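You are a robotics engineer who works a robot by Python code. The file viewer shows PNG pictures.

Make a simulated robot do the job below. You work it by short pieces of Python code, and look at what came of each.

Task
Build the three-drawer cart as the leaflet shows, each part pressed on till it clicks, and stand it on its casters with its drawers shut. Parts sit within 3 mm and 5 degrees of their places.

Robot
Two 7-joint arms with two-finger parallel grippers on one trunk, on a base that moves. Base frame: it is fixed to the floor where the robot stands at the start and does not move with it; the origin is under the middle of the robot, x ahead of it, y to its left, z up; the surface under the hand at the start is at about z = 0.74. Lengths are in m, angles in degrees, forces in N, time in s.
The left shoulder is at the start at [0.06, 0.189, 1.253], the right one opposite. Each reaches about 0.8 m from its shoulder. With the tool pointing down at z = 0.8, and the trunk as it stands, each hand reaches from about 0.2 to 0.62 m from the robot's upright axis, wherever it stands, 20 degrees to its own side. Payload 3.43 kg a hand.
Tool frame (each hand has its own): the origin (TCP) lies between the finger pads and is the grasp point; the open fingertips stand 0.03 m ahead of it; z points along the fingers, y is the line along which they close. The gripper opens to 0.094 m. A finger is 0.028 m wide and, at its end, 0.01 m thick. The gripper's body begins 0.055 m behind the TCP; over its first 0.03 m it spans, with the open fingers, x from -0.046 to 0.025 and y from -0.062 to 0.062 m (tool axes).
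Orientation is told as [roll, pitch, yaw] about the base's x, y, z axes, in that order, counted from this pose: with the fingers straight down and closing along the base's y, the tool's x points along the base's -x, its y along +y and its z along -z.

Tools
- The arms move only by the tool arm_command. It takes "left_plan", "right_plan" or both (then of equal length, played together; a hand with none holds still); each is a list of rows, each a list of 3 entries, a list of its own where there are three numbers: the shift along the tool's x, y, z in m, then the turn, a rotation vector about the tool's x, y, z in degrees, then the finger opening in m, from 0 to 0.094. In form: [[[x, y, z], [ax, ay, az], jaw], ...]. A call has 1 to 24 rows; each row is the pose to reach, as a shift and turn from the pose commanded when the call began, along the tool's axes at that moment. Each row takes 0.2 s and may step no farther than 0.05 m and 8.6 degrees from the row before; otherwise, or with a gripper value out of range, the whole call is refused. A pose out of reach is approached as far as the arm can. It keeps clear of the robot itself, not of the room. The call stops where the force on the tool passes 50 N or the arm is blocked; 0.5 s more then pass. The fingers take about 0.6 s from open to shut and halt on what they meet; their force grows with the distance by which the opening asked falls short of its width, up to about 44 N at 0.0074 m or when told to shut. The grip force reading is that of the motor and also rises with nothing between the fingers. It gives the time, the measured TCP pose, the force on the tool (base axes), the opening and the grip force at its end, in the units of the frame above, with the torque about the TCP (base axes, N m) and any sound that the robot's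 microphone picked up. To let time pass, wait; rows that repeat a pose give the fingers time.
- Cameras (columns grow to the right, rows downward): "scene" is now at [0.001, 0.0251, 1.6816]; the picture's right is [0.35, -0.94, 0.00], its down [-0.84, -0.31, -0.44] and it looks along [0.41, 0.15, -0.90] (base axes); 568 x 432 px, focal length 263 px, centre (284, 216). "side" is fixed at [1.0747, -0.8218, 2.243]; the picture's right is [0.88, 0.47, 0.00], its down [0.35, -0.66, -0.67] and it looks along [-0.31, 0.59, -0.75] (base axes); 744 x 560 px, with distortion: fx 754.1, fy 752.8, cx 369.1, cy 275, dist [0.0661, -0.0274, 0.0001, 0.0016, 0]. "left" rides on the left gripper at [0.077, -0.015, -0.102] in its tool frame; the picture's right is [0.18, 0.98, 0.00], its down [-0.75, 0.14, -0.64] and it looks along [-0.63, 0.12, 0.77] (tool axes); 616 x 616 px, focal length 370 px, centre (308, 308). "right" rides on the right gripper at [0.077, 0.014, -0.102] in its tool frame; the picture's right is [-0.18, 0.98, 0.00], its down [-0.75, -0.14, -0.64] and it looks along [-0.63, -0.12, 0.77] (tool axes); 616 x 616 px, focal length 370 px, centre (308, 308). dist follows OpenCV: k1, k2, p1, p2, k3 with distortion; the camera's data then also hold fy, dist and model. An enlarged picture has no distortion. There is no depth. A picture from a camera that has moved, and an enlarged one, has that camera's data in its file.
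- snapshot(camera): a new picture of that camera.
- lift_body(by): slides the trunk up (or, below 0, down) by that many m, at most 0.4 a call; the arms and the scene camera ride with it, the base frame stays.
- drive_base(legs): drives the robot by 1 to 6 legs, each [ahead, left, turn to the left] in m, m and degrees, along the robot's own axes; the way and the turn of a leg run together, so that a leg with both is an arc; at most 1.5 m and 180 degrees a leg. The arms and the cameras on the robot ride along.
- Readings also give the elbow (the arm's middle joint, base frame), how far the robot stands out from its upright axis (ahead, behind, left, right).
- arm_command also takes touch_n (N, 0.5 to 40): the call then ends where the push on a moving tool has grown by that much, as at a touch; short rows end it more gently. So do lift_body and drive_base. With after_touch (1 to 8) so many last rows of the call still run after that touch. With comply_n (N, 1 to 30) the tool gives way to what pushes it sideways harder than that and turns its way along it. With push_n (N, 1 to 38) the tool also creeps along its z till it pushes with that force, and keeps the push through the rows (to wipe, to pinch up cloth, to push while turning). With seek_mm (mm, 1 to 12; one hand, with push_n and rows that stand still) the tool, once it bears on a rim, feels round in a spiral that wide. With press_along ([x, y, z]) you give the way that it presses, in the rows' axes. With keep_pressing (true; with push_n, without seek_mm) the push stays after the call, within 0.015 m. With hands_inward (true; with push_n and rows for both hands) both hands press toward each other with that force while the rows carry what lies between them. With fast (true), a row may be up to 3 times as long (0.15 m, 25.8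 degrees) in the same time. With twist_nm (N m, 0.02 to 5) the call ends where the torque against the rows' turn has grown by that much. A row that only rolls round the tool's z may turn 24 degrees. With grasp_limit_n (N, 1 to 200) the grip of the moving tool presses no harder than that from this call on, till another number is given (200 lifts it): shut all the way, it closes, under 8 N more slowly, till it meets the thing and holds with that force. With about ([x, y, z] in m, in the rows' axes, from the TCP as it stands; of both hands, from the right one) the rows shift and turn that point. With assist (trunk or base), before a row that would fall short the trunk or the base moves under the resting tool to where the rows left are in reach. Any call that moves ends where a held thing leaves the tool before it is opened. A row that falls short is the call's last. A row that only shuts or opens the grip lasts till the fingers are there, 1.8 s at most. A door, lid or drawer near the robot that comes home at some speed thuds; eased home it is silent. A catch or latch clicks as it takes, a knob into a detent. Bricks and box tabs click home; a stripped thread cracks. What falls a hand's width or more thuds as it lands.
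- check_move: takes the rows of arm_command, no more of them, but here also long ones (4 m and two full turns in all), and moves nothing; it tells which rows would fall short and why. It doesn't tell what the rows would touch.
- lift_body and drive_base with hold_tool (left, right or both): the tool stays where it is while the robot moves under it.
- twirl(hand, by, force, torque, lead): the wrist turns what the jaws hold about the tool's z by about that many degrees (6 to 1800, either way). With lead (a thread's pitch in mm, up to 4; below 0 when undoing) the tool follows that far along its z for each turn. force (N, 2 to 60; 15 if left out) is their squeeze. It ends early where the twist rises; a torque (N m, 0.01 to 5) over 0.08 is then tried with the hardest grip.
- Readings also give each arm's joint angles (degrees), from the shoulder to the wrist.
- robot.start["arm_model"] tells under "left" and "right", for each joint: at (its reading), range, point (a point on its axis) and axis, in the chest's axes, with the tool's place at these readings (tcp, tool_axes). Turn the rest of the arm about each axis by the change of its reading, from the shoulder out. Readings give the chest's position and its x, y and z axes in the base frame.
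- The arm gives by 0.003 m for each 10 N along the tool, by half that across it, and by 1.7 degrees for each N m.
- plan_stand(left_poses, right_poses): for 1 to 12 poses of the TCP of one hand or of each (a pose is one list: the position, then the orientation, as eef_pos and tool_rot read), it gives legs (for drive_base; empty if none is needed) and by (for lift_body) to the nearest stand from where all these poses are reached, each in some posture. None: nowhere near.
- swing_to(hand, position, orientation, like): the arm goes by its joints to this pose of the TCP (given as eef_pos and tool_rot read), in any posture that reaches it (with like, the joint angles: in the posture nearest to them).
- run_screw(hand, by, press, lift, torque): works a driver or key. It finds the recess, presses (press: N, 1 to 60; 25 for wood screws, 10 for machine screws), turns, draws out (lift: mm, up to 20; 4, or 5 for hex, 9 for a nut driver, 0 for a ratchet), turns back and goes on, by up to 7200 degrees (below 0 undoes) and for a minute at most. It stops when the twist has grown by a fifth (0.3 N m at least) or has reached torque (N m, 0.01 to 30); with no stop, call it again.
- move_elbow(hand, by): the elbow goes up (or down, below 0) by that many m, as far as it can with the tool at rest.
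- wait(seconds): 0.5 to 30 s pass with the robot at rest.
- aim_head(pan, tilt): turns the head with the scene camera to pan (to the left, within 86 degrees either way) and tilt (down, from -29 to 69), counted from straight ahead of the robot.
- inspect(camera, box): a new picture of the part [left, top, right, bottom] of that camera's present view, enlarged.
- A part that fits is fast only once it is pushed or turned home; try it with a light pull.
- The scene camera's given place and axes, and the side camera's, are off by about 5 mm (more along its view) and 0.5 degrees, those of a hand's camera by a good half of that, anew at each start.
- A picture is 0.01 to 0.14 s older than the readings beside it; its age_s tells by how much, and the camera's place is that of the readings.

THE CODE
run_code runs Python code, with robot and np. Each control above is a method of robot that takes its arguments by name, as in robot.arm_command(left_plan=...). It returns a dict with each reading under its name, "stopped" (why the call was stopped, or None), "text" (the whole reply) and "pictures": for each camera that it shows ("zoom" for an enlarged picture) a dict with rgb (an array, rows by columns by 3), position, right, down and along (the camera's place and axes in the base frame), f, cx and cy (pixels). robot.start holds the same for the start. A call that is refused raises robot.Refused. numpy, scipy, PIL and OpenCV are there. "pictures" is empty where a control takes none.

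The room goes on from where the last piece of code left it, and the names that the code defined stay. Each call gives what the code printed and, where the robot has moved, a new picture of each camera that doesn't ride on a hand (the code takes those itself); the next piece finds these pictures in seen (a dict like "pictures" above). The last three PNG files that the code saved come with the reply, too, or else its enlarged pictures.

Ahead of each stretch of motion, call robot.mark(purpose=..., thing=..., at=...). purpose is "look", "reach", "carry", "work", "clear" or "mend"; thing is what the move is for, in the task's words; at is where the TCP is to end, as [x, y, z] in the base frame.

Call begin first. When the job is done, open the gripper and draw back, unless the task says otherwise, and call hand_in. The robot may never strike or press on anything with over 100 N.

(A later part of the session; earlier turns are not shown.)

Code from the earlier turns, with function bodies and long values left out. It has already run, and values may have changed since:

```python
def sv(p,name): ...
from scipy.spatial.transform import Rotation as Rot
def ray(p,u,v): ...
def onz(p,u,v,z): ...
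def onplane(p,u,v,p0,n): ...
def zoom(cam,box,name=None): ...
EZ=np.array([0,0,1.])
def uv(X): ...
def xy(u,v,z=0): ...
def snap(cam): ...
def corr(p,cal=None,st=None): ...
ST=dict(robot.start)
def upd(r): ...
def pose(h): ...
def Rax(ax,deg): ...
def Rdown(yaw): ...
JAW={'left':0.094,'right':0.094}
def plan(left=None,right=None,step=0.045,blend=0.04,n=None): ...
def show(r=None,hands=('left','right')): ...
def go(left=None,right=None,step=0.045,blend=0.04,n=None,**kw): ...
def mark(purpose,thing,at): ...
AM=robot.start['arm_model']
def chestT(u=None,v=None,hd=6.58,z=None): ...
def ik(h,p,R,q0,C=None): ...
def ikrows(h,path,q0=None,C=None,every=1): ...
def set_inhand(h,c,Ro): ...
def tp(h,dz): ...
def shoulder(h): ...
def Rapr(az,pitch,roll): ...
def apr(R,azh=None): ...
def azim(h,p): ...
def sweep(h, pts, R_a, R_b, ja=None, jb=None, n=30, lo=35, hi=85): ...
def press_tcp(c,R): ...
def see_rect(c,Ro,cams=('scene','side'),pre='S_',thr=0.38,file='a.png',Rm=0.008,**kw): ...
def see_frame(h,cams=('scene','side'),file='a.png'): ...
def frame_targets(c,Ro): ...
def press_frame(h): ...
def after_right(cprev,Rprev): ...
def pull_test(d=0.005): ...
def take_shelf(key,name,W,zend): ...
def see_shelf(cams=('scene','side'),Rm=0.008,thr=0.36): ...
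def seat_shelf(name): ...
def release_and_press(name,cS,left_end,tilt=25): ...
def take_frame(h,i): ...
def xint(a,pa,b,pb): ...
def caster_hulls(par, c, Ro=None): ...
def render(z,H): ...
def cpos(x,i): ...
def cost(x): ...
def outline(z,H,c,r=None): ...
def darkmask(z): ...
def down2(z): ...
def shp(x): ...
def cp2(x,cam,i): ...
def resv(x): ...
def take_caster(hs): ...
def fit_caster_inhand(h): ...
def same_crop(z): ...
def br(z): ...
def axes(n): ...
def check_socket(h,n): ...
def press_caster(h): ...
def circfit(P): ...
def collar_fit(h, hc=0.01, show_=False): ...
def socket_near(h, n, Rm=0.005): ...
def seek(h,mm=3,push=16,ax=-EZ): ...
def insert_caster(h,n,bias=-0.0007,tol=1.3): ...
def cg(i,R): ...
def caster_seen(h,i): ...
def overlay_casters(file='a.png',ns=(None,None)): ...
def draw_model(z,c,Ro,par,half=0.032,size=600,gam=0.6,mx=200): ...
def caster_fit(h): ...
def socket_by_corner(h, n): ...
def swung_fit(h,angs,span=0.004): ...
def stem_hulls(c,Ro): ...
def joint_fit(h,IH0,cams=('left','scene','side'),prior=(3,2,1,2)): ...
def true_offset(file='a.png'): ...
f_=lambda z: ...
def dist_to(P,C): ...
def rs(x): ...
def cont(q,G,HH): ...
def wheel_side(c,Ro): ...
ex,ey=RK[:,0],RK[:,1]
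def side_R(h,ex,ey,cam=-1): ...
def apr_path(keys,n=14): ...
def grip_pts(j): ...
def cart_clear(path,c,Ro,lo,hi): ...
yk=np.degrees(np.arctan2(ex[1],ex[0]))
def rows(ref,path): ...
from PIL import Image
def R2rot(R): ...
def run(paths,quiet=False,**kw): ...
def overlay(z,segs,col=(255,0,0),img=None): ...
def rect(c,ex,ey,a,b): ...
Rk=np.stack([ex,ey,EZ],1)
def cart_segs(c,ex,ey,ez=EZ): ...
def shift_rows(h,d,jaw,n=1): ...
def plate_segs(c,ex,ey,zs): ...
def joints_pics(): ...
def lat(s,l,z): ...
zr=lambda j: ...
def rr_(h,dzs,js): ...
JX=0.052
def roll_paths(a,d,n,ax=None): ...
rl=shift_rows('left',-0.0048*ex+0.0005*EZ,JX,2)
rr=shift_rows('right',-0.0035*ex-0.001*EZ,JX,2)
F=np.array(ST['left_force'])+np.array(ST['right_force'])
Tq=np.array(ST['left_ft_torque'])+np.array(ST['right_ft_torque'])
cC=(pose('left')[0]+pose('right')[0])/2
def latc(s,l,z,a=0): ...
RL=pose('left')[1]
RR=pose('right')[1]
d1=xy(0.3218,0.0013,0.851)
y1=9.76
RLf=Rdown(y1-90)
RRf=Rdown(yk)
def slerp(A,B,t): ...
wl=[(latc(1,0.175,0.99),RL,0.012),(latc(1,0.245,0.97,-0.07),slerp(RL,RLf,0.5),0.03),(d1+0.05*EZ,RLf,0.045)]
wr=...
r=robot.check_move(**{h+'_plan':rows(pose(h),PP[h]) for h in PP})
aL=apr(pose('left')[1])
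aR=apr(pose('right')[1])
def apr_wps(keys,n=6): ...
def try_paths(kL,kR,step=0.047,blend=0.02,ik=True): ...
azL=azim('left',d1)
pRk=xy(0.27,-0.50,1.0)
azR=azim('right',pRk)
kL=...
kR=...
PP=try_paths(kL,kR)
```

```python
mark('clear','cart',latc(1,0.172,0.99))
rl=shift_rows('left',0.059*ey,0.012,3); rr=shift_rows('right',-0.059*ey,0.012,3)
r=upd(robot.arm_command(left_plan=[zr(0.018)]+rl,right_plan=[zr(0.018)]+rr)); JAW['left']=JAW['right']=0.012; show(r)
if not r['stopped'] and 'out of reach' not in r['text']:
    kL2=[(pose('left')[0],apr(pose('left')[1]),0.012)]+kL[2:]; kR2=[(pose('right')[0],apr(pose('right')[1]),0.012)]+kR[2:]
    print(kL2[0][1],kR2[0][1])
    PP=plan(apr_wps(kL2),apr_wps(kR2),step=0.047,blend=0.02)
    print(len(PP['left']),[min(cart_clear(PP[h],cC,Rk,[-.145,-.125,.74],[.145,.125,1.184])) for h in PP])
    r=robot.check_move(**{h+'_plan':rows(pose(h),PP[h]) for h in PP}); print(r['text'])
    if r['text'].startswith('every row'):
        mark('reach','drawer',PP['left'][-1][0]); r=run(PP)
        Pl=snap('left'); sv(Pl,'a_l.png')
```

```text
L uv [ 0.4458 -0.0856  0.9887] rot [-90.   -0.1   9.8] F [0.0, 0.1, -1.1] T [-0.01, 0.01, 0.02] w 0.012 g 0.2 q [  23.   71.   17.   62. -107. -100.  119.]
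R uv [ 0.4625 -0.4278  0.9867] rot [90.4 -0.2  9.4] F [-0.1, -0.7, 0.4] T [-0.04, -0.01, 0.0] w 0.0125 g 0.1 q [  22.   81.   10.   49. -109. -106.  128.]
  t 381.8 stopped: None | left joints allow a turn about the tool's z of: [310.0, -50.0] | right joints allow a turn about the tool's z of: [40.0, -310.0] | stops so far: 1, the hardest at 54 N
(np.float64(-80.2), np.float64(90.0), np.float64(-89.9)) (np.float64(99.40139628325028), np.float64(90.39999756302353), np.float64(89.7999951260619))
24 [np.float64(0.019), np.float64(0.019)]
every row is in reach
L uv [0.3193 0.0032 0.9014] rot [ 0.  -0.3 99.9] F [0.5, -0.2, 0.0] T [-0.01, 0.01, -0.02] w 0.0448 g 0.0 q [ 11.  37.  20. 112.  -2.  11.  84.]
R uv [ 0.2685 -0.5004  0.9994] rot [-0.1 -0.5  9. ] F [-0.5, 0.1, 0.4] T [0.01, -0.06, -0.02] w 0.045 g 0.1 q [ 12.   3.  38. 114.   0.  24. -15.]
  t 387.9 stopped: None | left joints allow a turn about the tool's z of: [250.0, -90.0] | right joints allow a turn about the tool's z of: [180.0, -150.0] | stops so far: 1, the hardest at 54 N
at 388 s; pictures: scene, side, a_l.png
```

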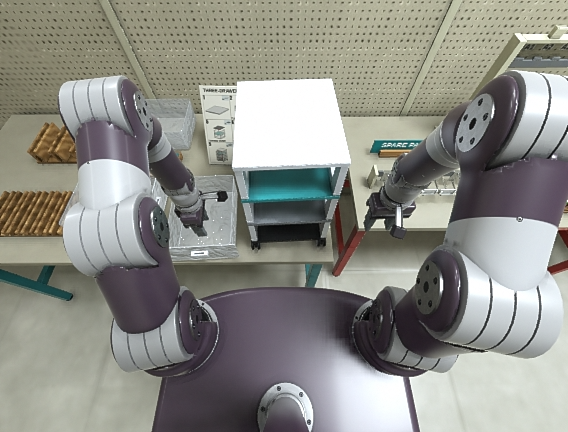

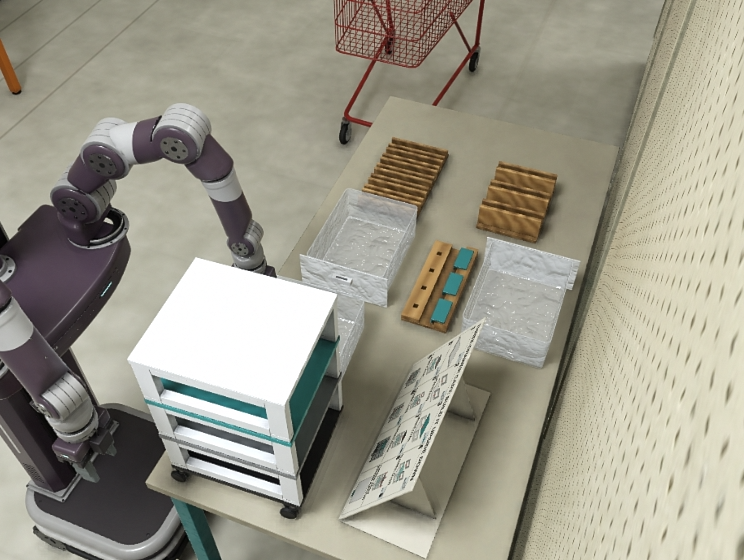

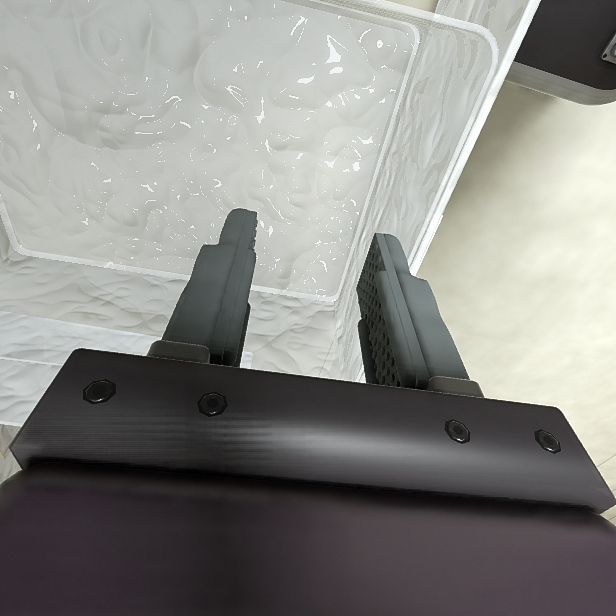

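```python
print([round(float((w[0]+grip_pts(w[2])@w[1].T)[:,2].min()),3) for w in PP['left']])
print([np.round(uv(w[0]),3).tolist() for w in PP['left']])
Pc=snap('scene'); Ps=snap('side')
zc1=zoom('scene',[150,165,150+130,165+99]); zc1['cam']='scene'
a=Image.fromarray(zc1['rgb']); print(a.size); a.resize((a.width*2,a.height*2),Image.LANCZOS).save('a1.png')
zs1=zoom('side',[230,170,230+200,170+200*560/744+60]); zs1['cam']='side'
a=Image.fromarray(zs1['rgb']); print(a.size); a.resize((a.width*2,a.height*2),Image.LANCZOS).save('a2.png')
```

```text
[0.927, 0.929, 0.932, 0.934, 0.936, 0.939, 0.942, 0.944, 0.946, 0.946, 0.94, 0.934, 0.927, 0.921, 0.915, 0.909, 0.903, 0.896, 0.89, 0.884, 0.879, 0.875, 0.872, 0.871]
[[0.446, -0.082, 0.989], [0.448, -0.073, 0.989], [0.45, -0.063, 0.989], [0.452, -0.052, 0.989], [0.453, -0.042, 0.989], [0.455, -0.032, 0.99], [0.457, -0.022, 0.99], [0.459, -0.011, 0.99], [0.458, -0.004, 0.988], [0.453, -0.002, 0.983], [0.448, -0.001, 0.978], [0.443, 0.001, 0.973], [0.438, 0.003, 0.968], [0.433, 0.005, 0.963], [0.428, 0.007, 0.958], [0.423, 0.009, 0.953], [0.414, 0.009, 0.947], [0.399, 0.008, 0.939], [0.383, 0.007, 0.932], [0.367, 0.005, 0.924], [0.352, 0.004, 0.916], [0.336, 0.003, 0.908], [0.325, 0.002, 0.903], [0.322, 0.001, 0.901]]
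(568, 432)
(744, 564)
at 388 s; pictures: a1.png, a2.png
```

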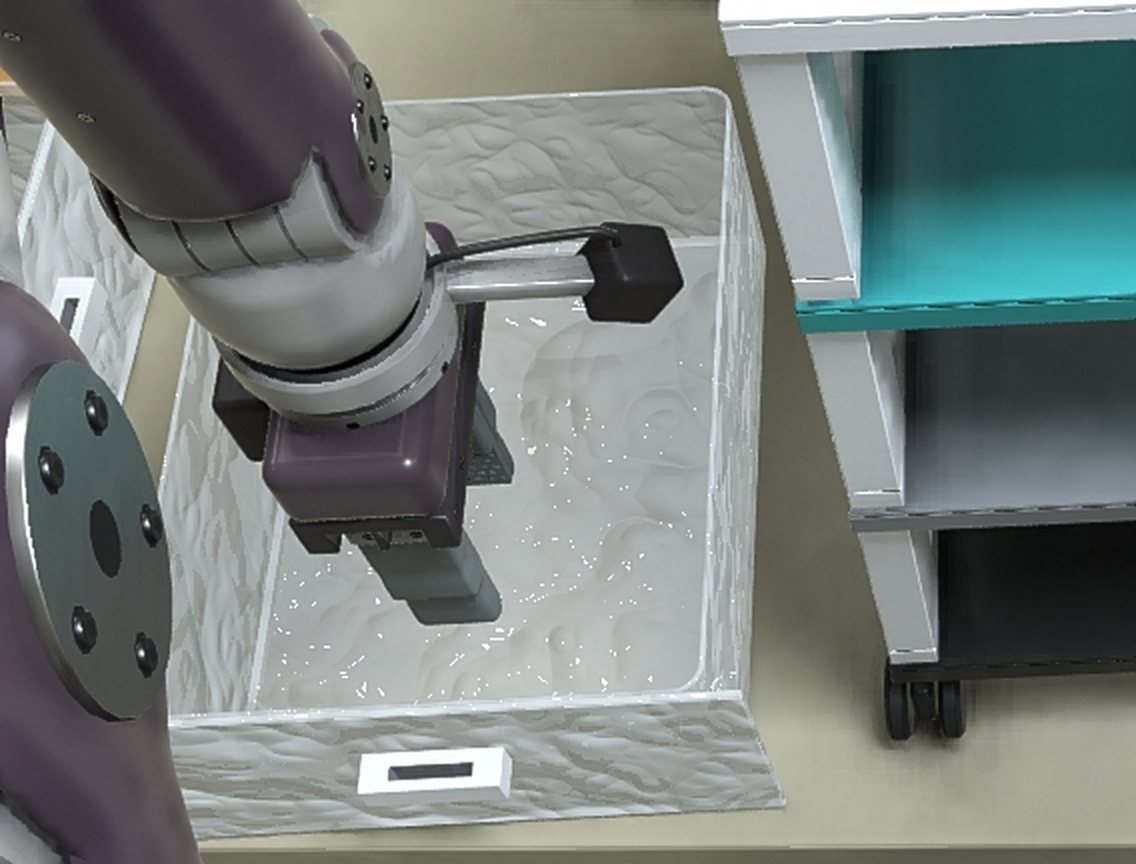

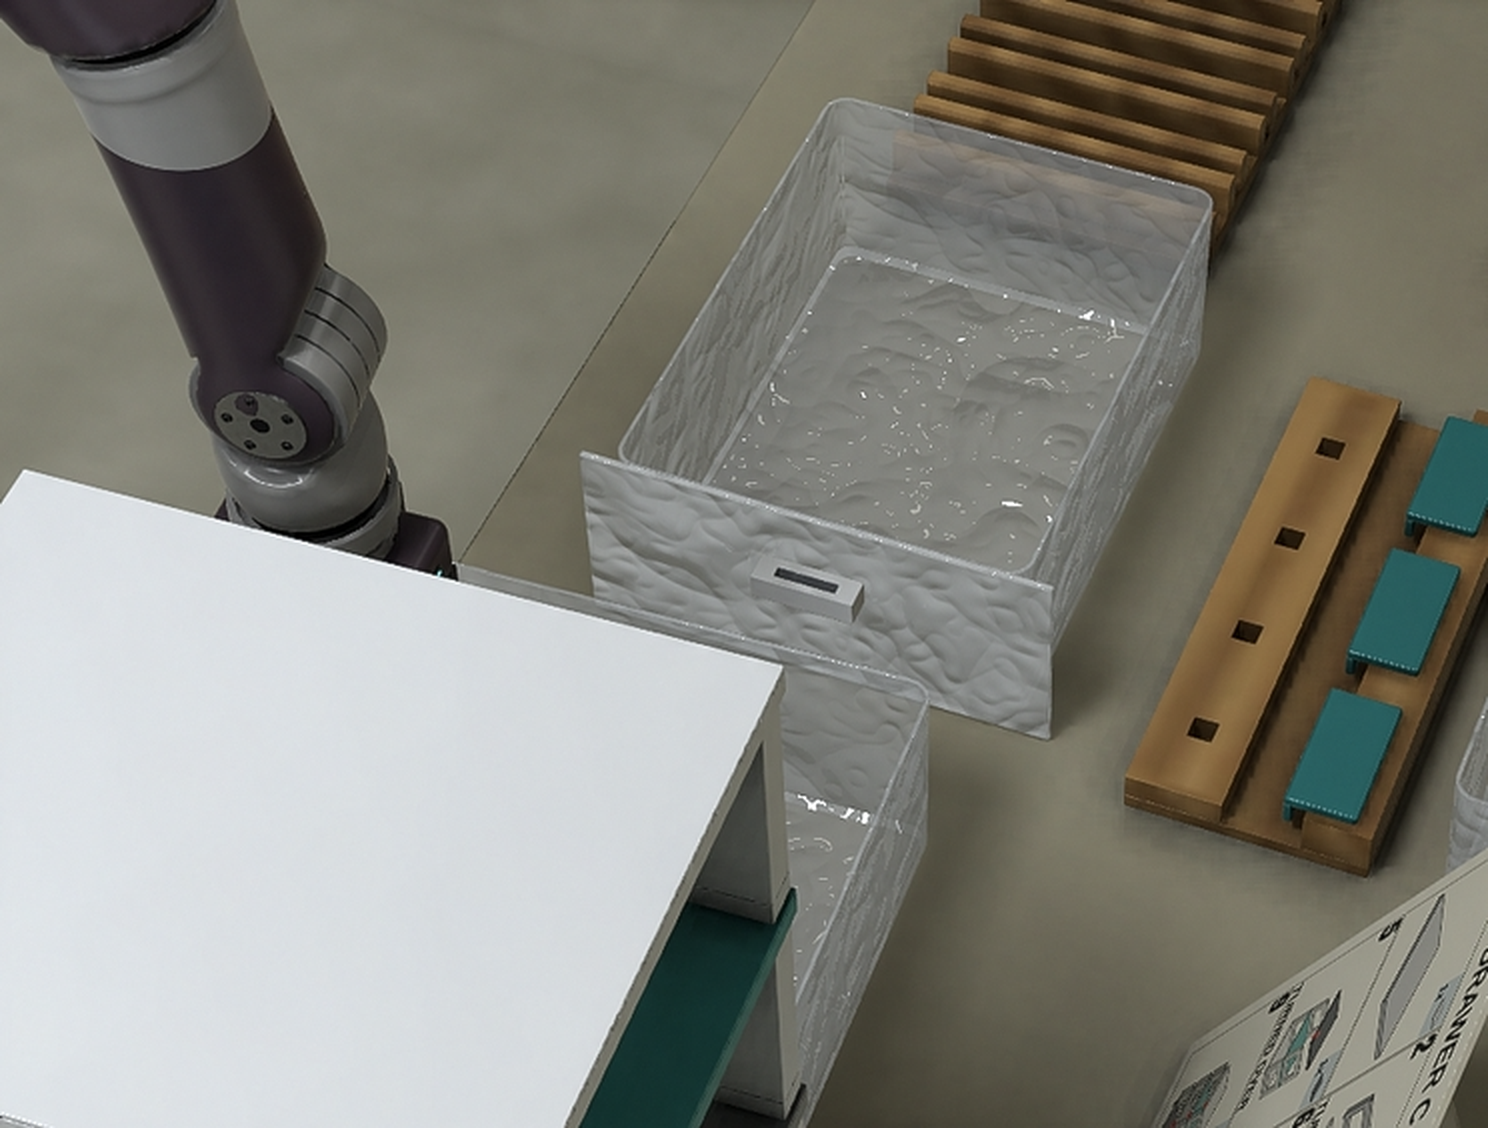

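```python
zc_=corr(zc1); zs_=corr(zs1); lc=corr(Pl)
print('D1 front bottom right',uv(onz(zc_,786/2,804/2,0.74)))
print('table edge',uv(onz(zc_,786/2,847/2,0.74)))
o,da=ray(lc,537,5); _,db=ray(lc,440,212); n=np.cross(da,db)
for px in((741,692),(500,702),(200,717)): print('top edge',uv(onplane(zc_,px[0]/2,px[1]/2,o,n)))
# D2 from the side zoom
for nm,px,z in(('D2 front bottom right',(1049,739),0.74),('D2 ftop right',(1053,588),0.851),('D2 ftop left',(581,454),0.851),('D2 rear top l',(832,97),0.845),('D2 rear top r',(1216,190),0.845)):
    print(nm,uv(onz(zs_,px[0]/2,px[1]/2,z)))
b=onz(zs_,1049/2,739/2,0.74)
o,d=ray(zs_,1053/2,588/2); t=((b-o)[:2]@d[:2])/(d[:2]@d[:2]); print('height of front',uv(o+t*d))
```

```text
D1 front bottom right [ 0.2699 -0.0955  0.74  ]
table edge [ 0.2519 -0.0969  0.74  ]
top edge [ 0.2704 -0.0957  0.8509]
top edge [ 0.2669 -0.0098  0.8508]
top edge [0.2621 0.097  0.8495]
D2 front bottom right [0.5642 0.2137 0.74  ]
D2 ftop right [0.5649 0.2124 0.851 ]
D2 ftop left [0.3287 0.2102 0.851 ]
D2 rear top l [0.3399 0.49   0.845 ]
D2 rear top r [0.5462 0.4958 0.845 ]
height of front [0.5644 0.2137 0.8493]
at 388 s; pictures: none, as the robot has not moved
```

```python
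zk=zoom('scene',[222,155,222+128,155+97]); zk['cam']='scene'
a=br(zk); a.resize((a.width*3,a.height*3),Image.LANCZOS).save('a1.png')
zd=zoom('scene',[160,220,160+84,220+64-20]); zd['cam']='scene'
a=Image.fromarray(zd['rgb']); print(a.size); a.resize((a.width*3,a.height*3),Image.LANCZOS).save('a2.png')
zt=zoom('side',[110,245,110+250,245+188]); zt['cam']='side'
a=Image.fromarray(zt['rgb']); a.resize((a.width*2,a.height*2),Image.LANCZOS).save('a3.png')
```

```text
(568, 432)
at 388 s; pictures: a1.png, a2.png, a3.png
```

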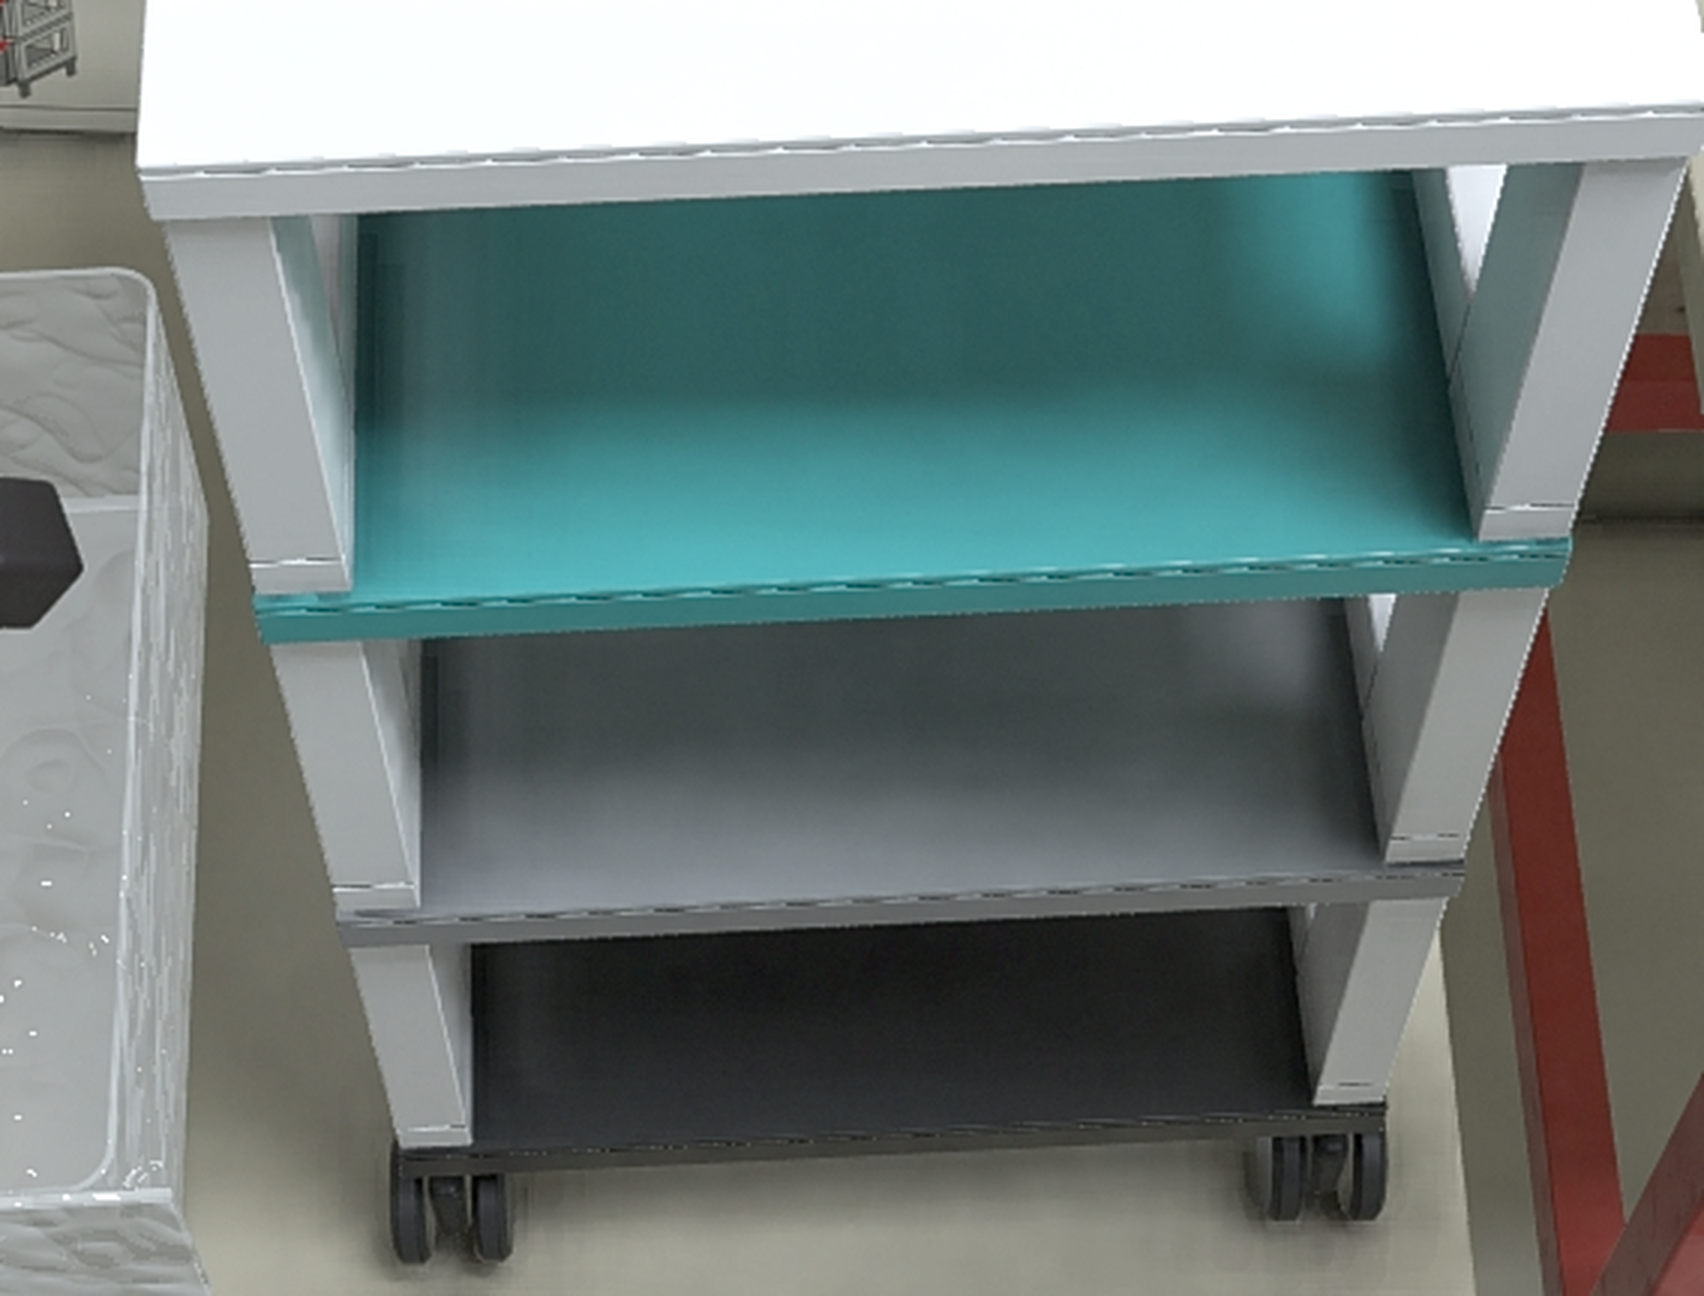

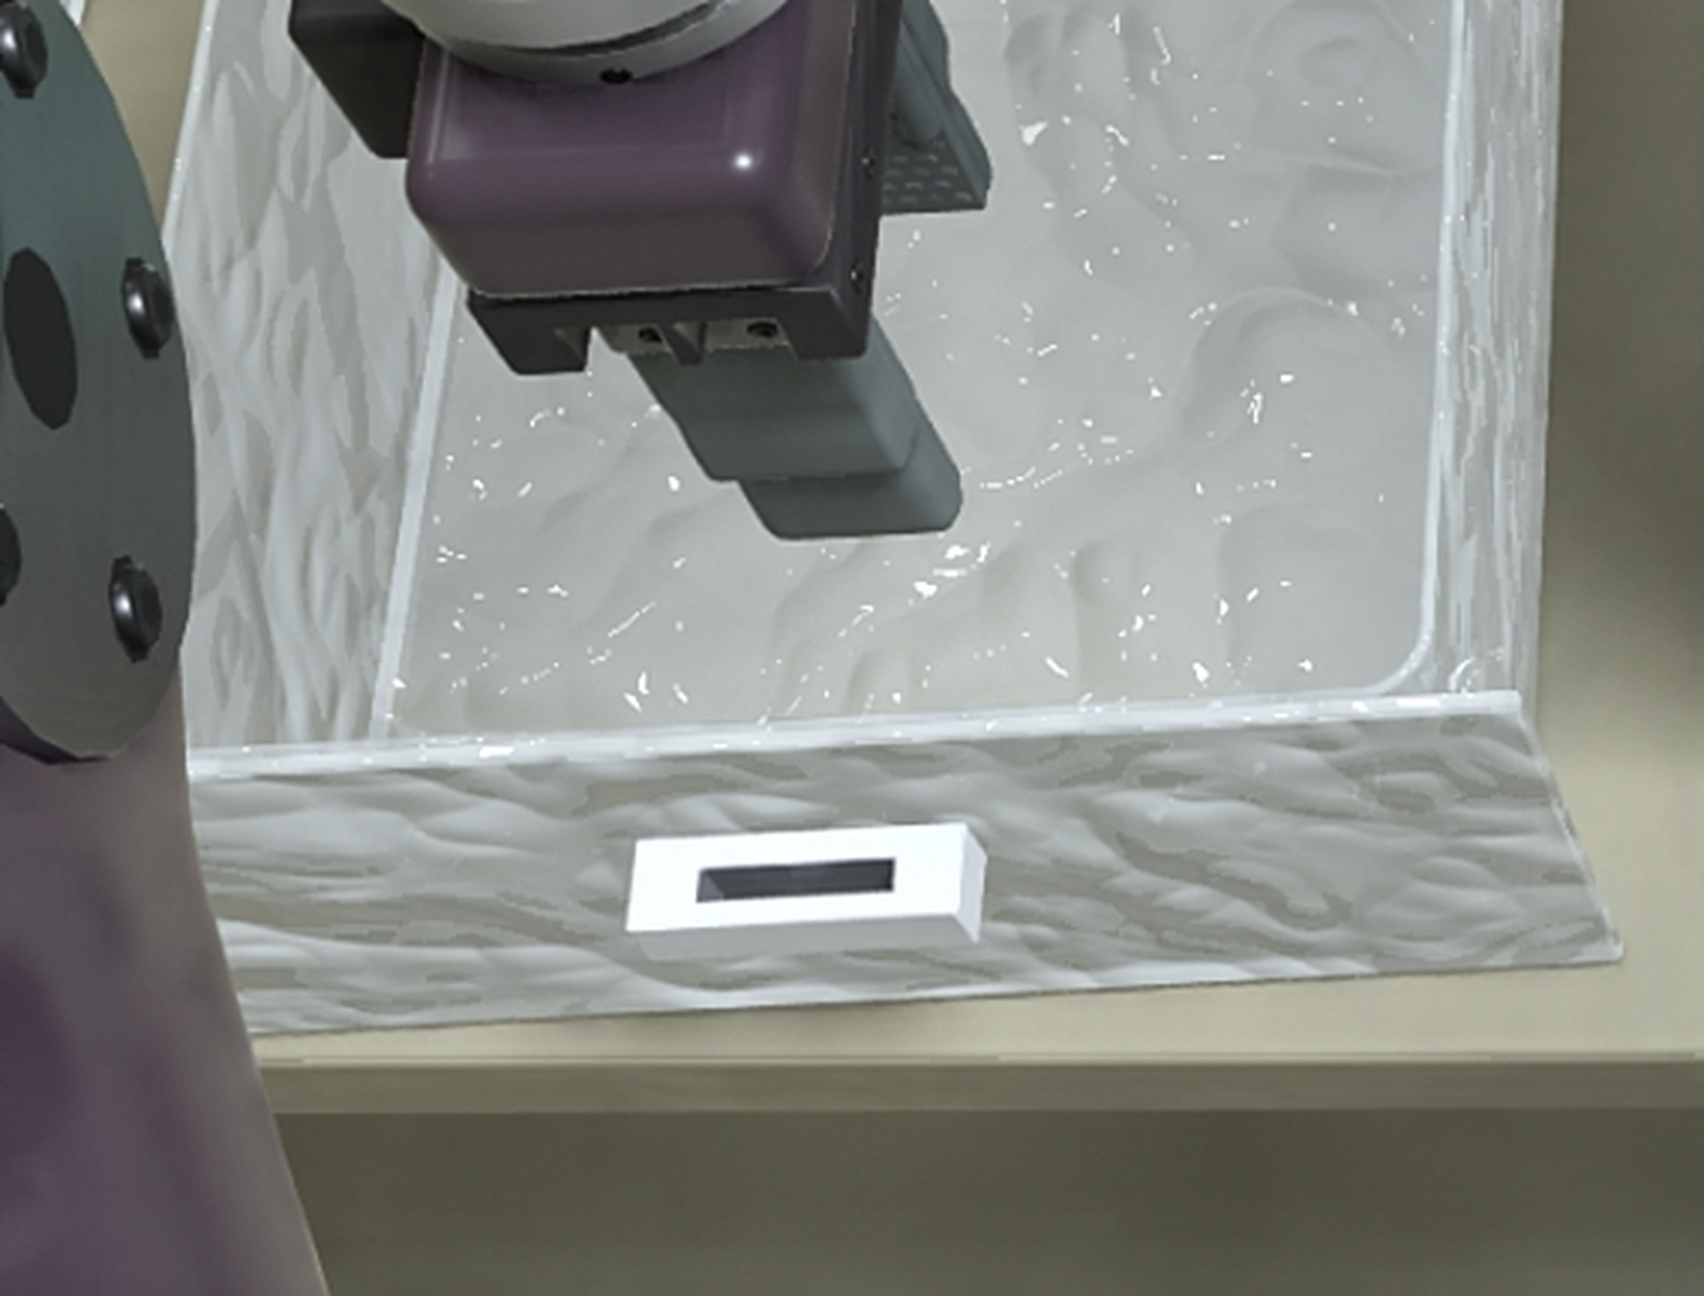

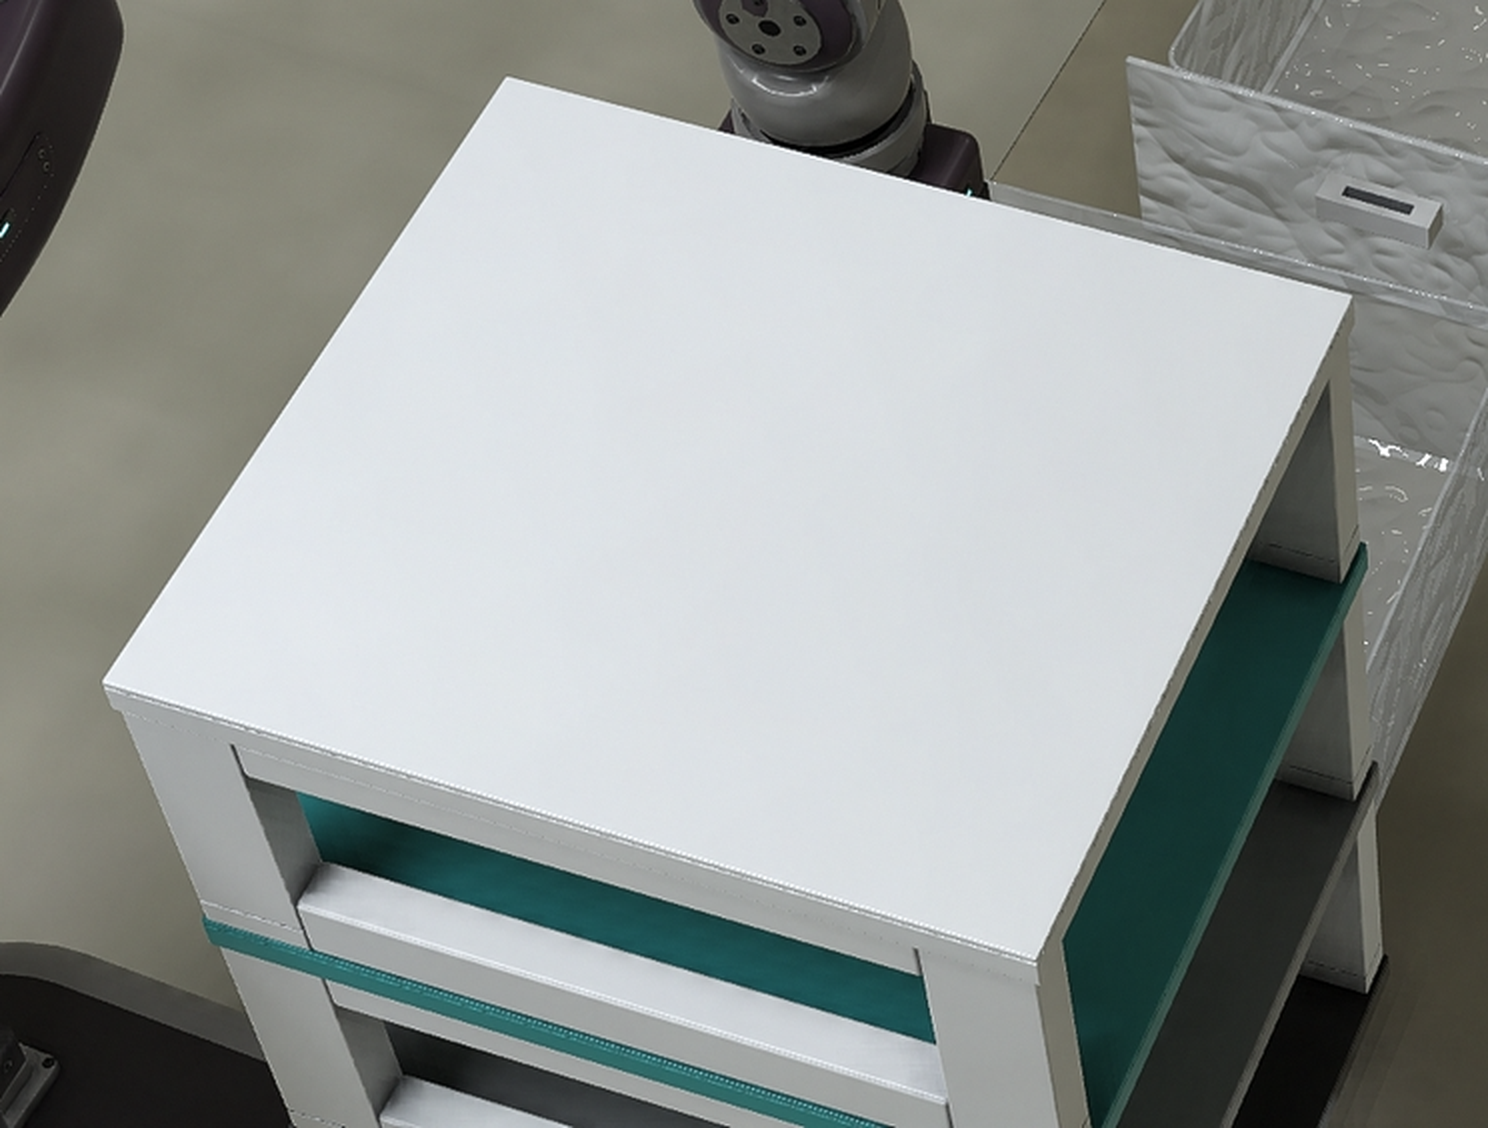

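```python
zt_=corr(zt); zk_=corr(zk); zd_=corr(zd)
TOPC=np.array([onz(zt_,x/2,y/2,1.184) for x,y in((506,76),(1352,296),(1036,960),(102,682))])
print(np.array([uv(p) for p in TOPC])); print([round(float(np.linalg.norm(TOPC[i]-TOPC[(i+1)%4])),4) for i in range(4)])
cC=TOPC.mean(0); e=(TOPC[1]-TOPC[0])+(TOPC[2]-TOPC[3]); e2=(TOPC[0]-TOPC[3])+(TOPC[1]-TOPC[2])
yk=(np.degrees(np.arctan2(e[1],e[0]))+np.degrees(np.arctan2(e2[1],e2[0]))-90)/2; print(uv(cC),yk,np.degrees(np.arctan2(e[1],e[0])))
Rk=Rax(EZ,yk); ex,ey=Rk[:,0],Rk[:,1]; cC[2]=0
def cl(X): return np.round(Rk.T@(np.array(X)-cC),4)
for nm,pts,z in(('teal',((350,593),(1478,541),(254,596),(1570,537)),1.0577),('grey',((418,907),(1386,863),(336,910),(1464,860)),0.9313),('black',((471,1143),(1314,1104),(397,1147),(1383,1101)),0.805)):
    print(nm,[cl(onz(zk_,x/3,y/3,z)).tolist() for x,y in pts])
yd=9.05; Rd=Rax(EZ,yd); p0=onz(zd_,1521/3,708/3,0.850)
for nm,px,z in(('panel top right outer',(1521,708),0.85),('panel top right inner',(1519,690),0.85),('bottom right',(1621,959),0.74),('wall out',(1438,600),0.845),('wall in',(1423,600),0.845),('wall out2',(1466,20),0.845),('left wall out',(170,225),0.845),('left wall out',(206,10),0.845)):
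    print(nm,np.round(Rd.T@(onz(zd_,px[0]/3,px[1]/3,z)-p0),4))
# bracket: its back edge lies on the panel's outer face
pb=[onplane(zd_,x/3,y/3,p0,Rd[:,0]) for x,y in((637,840),(968,822))]; zb=np.mean([p[2] for p in pb]); print('bracket back',[np.round(Rd.T@(p-p0),4) for p in pb],zb)
for px in((626,931),(957,913),(699,870),(894,858),(893,891),(696,903)): print(np.round(Rd.T@(onz(zd_,px[0]/3,px[1]/3,zb)-p0),4))
print(uv(p0))
```

```text
[[ 0.3003 -0.1434  1.184 ]
 [ 0.5889 -0.1297  1.184 ]
 [ 0.6013 -0.3782  1.184 ]
 [ 0.3126 -0.3922  1.184 ]]
[0.2889, 0.2488, 0.289, 0.2491]
[ 0.4508 -0.2609  1.184 ] 9.375073190062722 9.325029825564881
teal [[-0.1435, 0.1073, 1.0577], [-0.1432, -0.1061, 1.0577], [-0.1432, 0.1253, 1.0577], [-0.1432, -0.1237, 1.0577]]
grey [[-0.1429, 0.1076, 0.9313], [-0.1433, -0.106, 0.9313], [-0.1427, 0.1255, 0.9313], [-0.1434, -0.1233, 0.9313]]
black [[-0.1426, 0.1074, 0.805], [-0.1431, -0.1051, 0.805], [-0.1427, 0.1259, 0.805], [-0.1432, -0.1226, 0.805]]
panel top right outer [0. 0. 0.]
panel top right inner [0.003  0.0004 0.    ]
bottom right [ 0.0007  0.0009 -0.11  ]
wall out [ 0.0212  0.0148 -0.005 ]
wall in [ 0.0213  0.0171 -0.005 ]
wall out2 [ 0.1272  0.0158 -0.005 ]
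left wall out [ 0.0982  0.2251 -0.005 ]
left wall out [ 0.1392  0.2261 -0.005 ]
bracket back [array([ 0.    ,  0.1467, -0.0368]), array([ 0.    ,  0.0938, -0.0353])] 0.8139507139114235
[-0.0157  0.1462 -0.036 ]
[-0.0151  0.0942 -0.036 ]
[-0.0059  0.1359 -0.036 ]
[-0.0053  0.1052 -0.036 ]
[-0.0109  0.1047 -0.036 ]
[-0.0115  0.1357 -0.036 ]
[ 0.2685 -0.0962  0.85  ]
at 388 s; pictures: none, as the robot has not moved
```

```python
yd=9.6; Rd=Rax(EZ,yd); gD1=p0+0.119*Rd[:,1]+0.003*Rd[:,0]; gD1[2]=0.850; print(uv(gD1),ST['chest position'],shoulder('left'))
FACE=-0.1445
def slotp(a,zs,l=0): return cC+(FACE+a)*ex+l*ey+zs*EZ
ZSH=[0.805,0.9313,1.0577]
q0=ST['left_joint angles']
for cz in(1.18,1.10,1.03):
    print('chest',cz)
    C=chestT(-0.068,-0.25,6.3,cz); q,e=ik('left',gD1,Rdown(yd+90),q0,C); print(' pick',np.round(q),round(e,1))
    for ub in(-0.30,-0.36):
      C=chestT(ub,-0.29,9.3,cz)
      for a in(-0.31,-0.2,-0.075):
        q,e=ik('left',slotp(a,ZSH[0]+0.113),Rdown(yk+90),q0,C); print(' ',ub,a,np.round(q),round(e,1))
```

```text
[0.2652 0.0228 0.85  ] [-0.0403, -0.2576, 1.1826] [-0.0024 -0.0654  1.1833]
chest 1.18
 pick [ 18.  41.  27. 114.  -2.  -3.  77.] 0.0
  -0.3 -0.31 [-39.  29.  25. 116.   1.  10. 129.] 0.0
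  -0.3 -0.2 [-29.  38.  23.  94.   0.  25. 119.] 0.0
  -0.3 -0.075 [-22.  55.  18.  61.   0.  46. 112.] 0.0
  -0.36 -0.31 [-33.  33.  24. 105.   0.  18. 123.] 0.0
  -0.36 -0.2 [-26.  45.  21.  80.   0.  34. 116.] 0.0
  -0.36 -0.075 [-20.  79. -12.  57.   0.  55. 110.] 7.7
chest 1.1
 pick [ 18.  26.  25. 121.   1.   8.  75.] 0.0
  -0.3 -0.31 [-39.  15.  23. 118.   0.  24. 129.] 0.0
  -0.3 -0.2 [-29.  27.  22.  96.   0.  36. 119.] 0.0
  -0.3 -0.075 [-22.  46.  17.  63.   0.  54. 112.] 0.0
  -0.36 -0.31 [-33.  21.  22. 107.   0.  30. 123.] 0.0
  -0.36 -0.2 [-26.  35.  20.  81.   0.  44. 116.] 0.0
  -0.36 -0.075 [-20.  66. -12.  67.   0.  55. 110.] 22.5
chest 1.03
 pick [ 18.  13.  23. 123.   0.  21.  75.] 0.0
  -0.3 -0.31 [-39.   5.  21. 116.   0.  38. 129.] 0.0
  -0.3 -0.2 [-29.  19.  20.  94.   0.  47. 119.] 0.0
  -0.3 -0.075 [-22.  51. -12.  84.   0.  55. 112.] 15.3
  -0.36 -0.31 [-33.  12.  21. 105.   0.  42. 123.] 0.0
  -0.36 -0.2 [-26.  28.  19.  79.   0.  54. 116.] 0.0
  -0.36 -0.075 [-20.  57. -12.  74.   0.  55. 110.] 42.5
at 388 s; pictures: none, as the robot has not moved
```

```python
mark('reach','drawer',gD1)
r=go([(gD1+0.08*EZ,Rdown(yd+90),0.04)],None,step=0.025)
Pl=snap('left')
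def drawer_segs(c,R,full=True):
    # c: middle of the front panel's top edge (wall centre); R: x along the drawer
    P=lambda a,l,z:c+R@np.array([a,l,z])
    S=[(P(-.003,-.118,0),P(-.003,.118,0)),(P(0.,-.118,0),P(0.,.118,0)),(P(-.003,-.118,0),P(-.003,-.118,-.11)),(P(-.003,.118,0),P(-.003,.118,-.11))]
    for s in(-1,1): S+=[(P(0.012,s*.1045,-.005),P(.27,s*.1045,-.005))]
    S+=[(P(.283,-.092,-.005),P(.283,.092,-.005))]
    zb=-0.034
    S+=rect(P(-.003-.0078,0,zb),R[:,0],R[:,1],.0155,.052)+rect(P(-.003-.0085,0,zb),R[:,0],R[:,1],.0056,.031)
    return S
im=overlay(Pl,drawer_segs(gD1,Rd),img=Image.fromarray(Pl['rgb'])); im.resize((1232,1232),Image.LANCZOS).save('a_l.png')
```

```text
L uv [0.2699 0.0221 0.9308] rot [-0.3  0.  99.4] F [0.4, -0.5, -0.2] T [0.0, 0.0, 0.01] w 0.0407 g 0.2 q [ 17.  28.  22. 123.   1.   8.  75.]
  t 389.5 stopped: None | left joints allow a turn about the tool's z of: [240.0, -100.0] | stops so far: 1, the hardest at 54 N
at 390 s; pictures: scene, side, a_l.png
```

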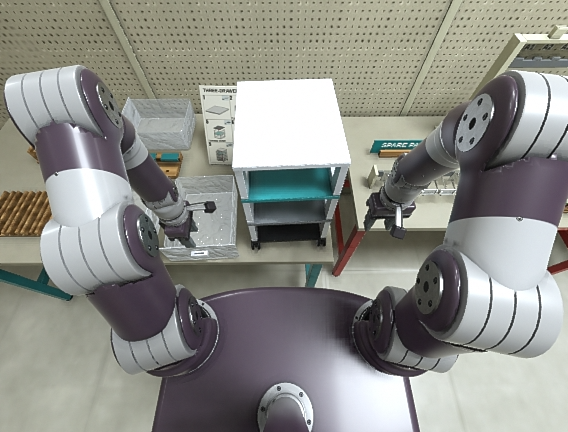

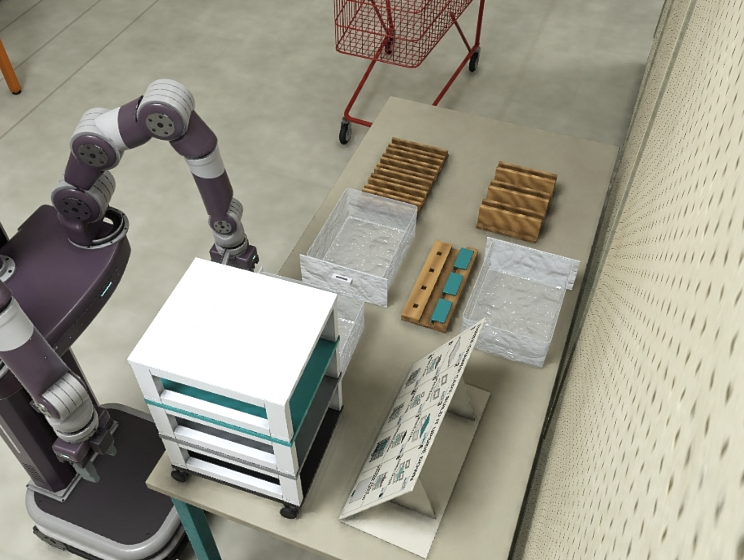

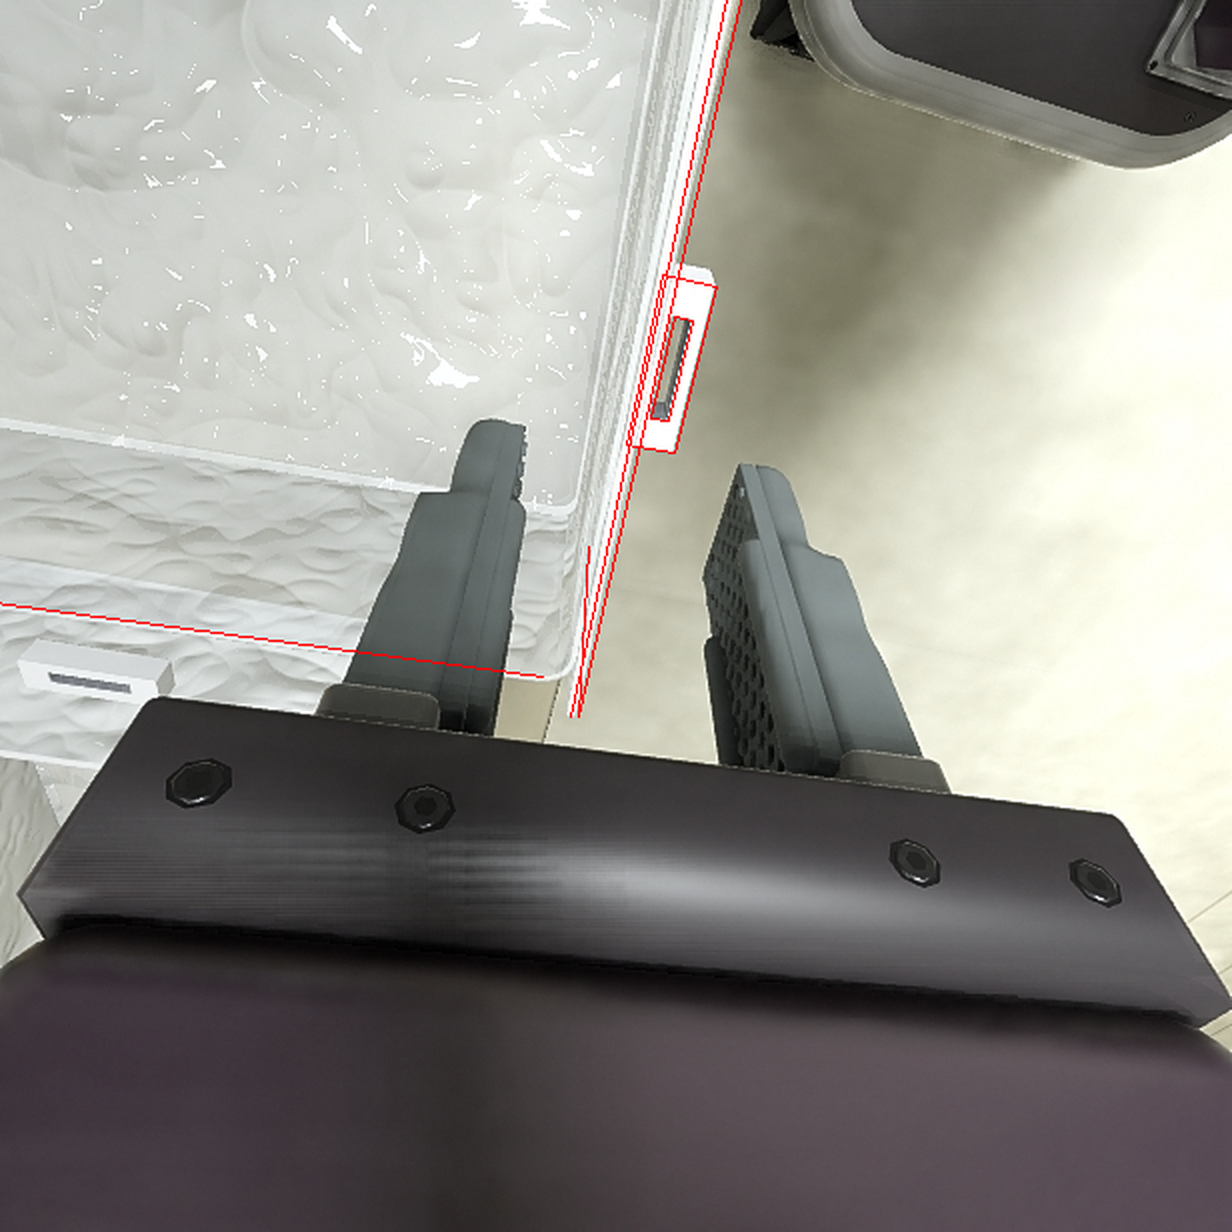

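```python
r=upd(robot.lift_body(by=-0.078)); show(r,['left'])
p,R=pose('left'); d=gD1+0.001*EZ-p; print(np.round(Rd.T@d*1000,1))
if not r['stopped'] and np.linalg.norm(d)<0.012:
    r=upd(robot.arm_command(left_plan=shift_rows('left',d,0.025)+shift_rows('left',d,0.0),grasp_limit_n=200)); JAW['left']=0; show(r,['left'])
    if 0.002<ST['left_width']<0.012:
        gripD={'left':pose('left')}
        mark('carry','drawer',slotp(-0.31,ZSH[0]+0.114))
        r=upd(robot.lift_body(by=0.069)); show(r,['left'])
        Pl=snap('left'); Pc=snap('scene'); Ps=snap('side')
        sv(Pl,'a_l.png')
```

```text
L uv [0.2676 0.0209 0.8523] rot [-0.3  0.  99.4] F [0.0, -0.2, 0.2] T [0.03, -0.03, 0.01] w 0.0407 g 0.0 q [ 17.  28.  22. 122.   1.   8.  75.]
  t 391.0 stopped: None | stops so far: 1, the hardest at 54 N
[-2.2  2.  -1.3]
L uv [0.2663 0.0228 0.8513] rot [-0.4  0.  99.4] F [0.9, -0.6, 2.3] T [-0.35, -0.23, -0.04] w 0.0102 g 44.0 q [ 18.  28.  22. 123.   1.   7.  74.]
  t 391.7 stopped: None | left joints allow a turn about the tool's z of: [240.0, -100.0] | stops so far: 1, the hardest at 54 N
L uv [0.2652 0.0225 0.9179] rot [ 0.4  0.2 99.3] F [-0.1, 0.9, -2.7] T [-0.03, 0.22, -0.03] w 0.0095 g 43.7 q [ 18.  28.  21. 123.  -0.   8.  76.]
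  t 393.1 stopped: None | stops so far: 1, the hardest at 54 N
at 394 s; pictures: scene, side, a_l.png
```

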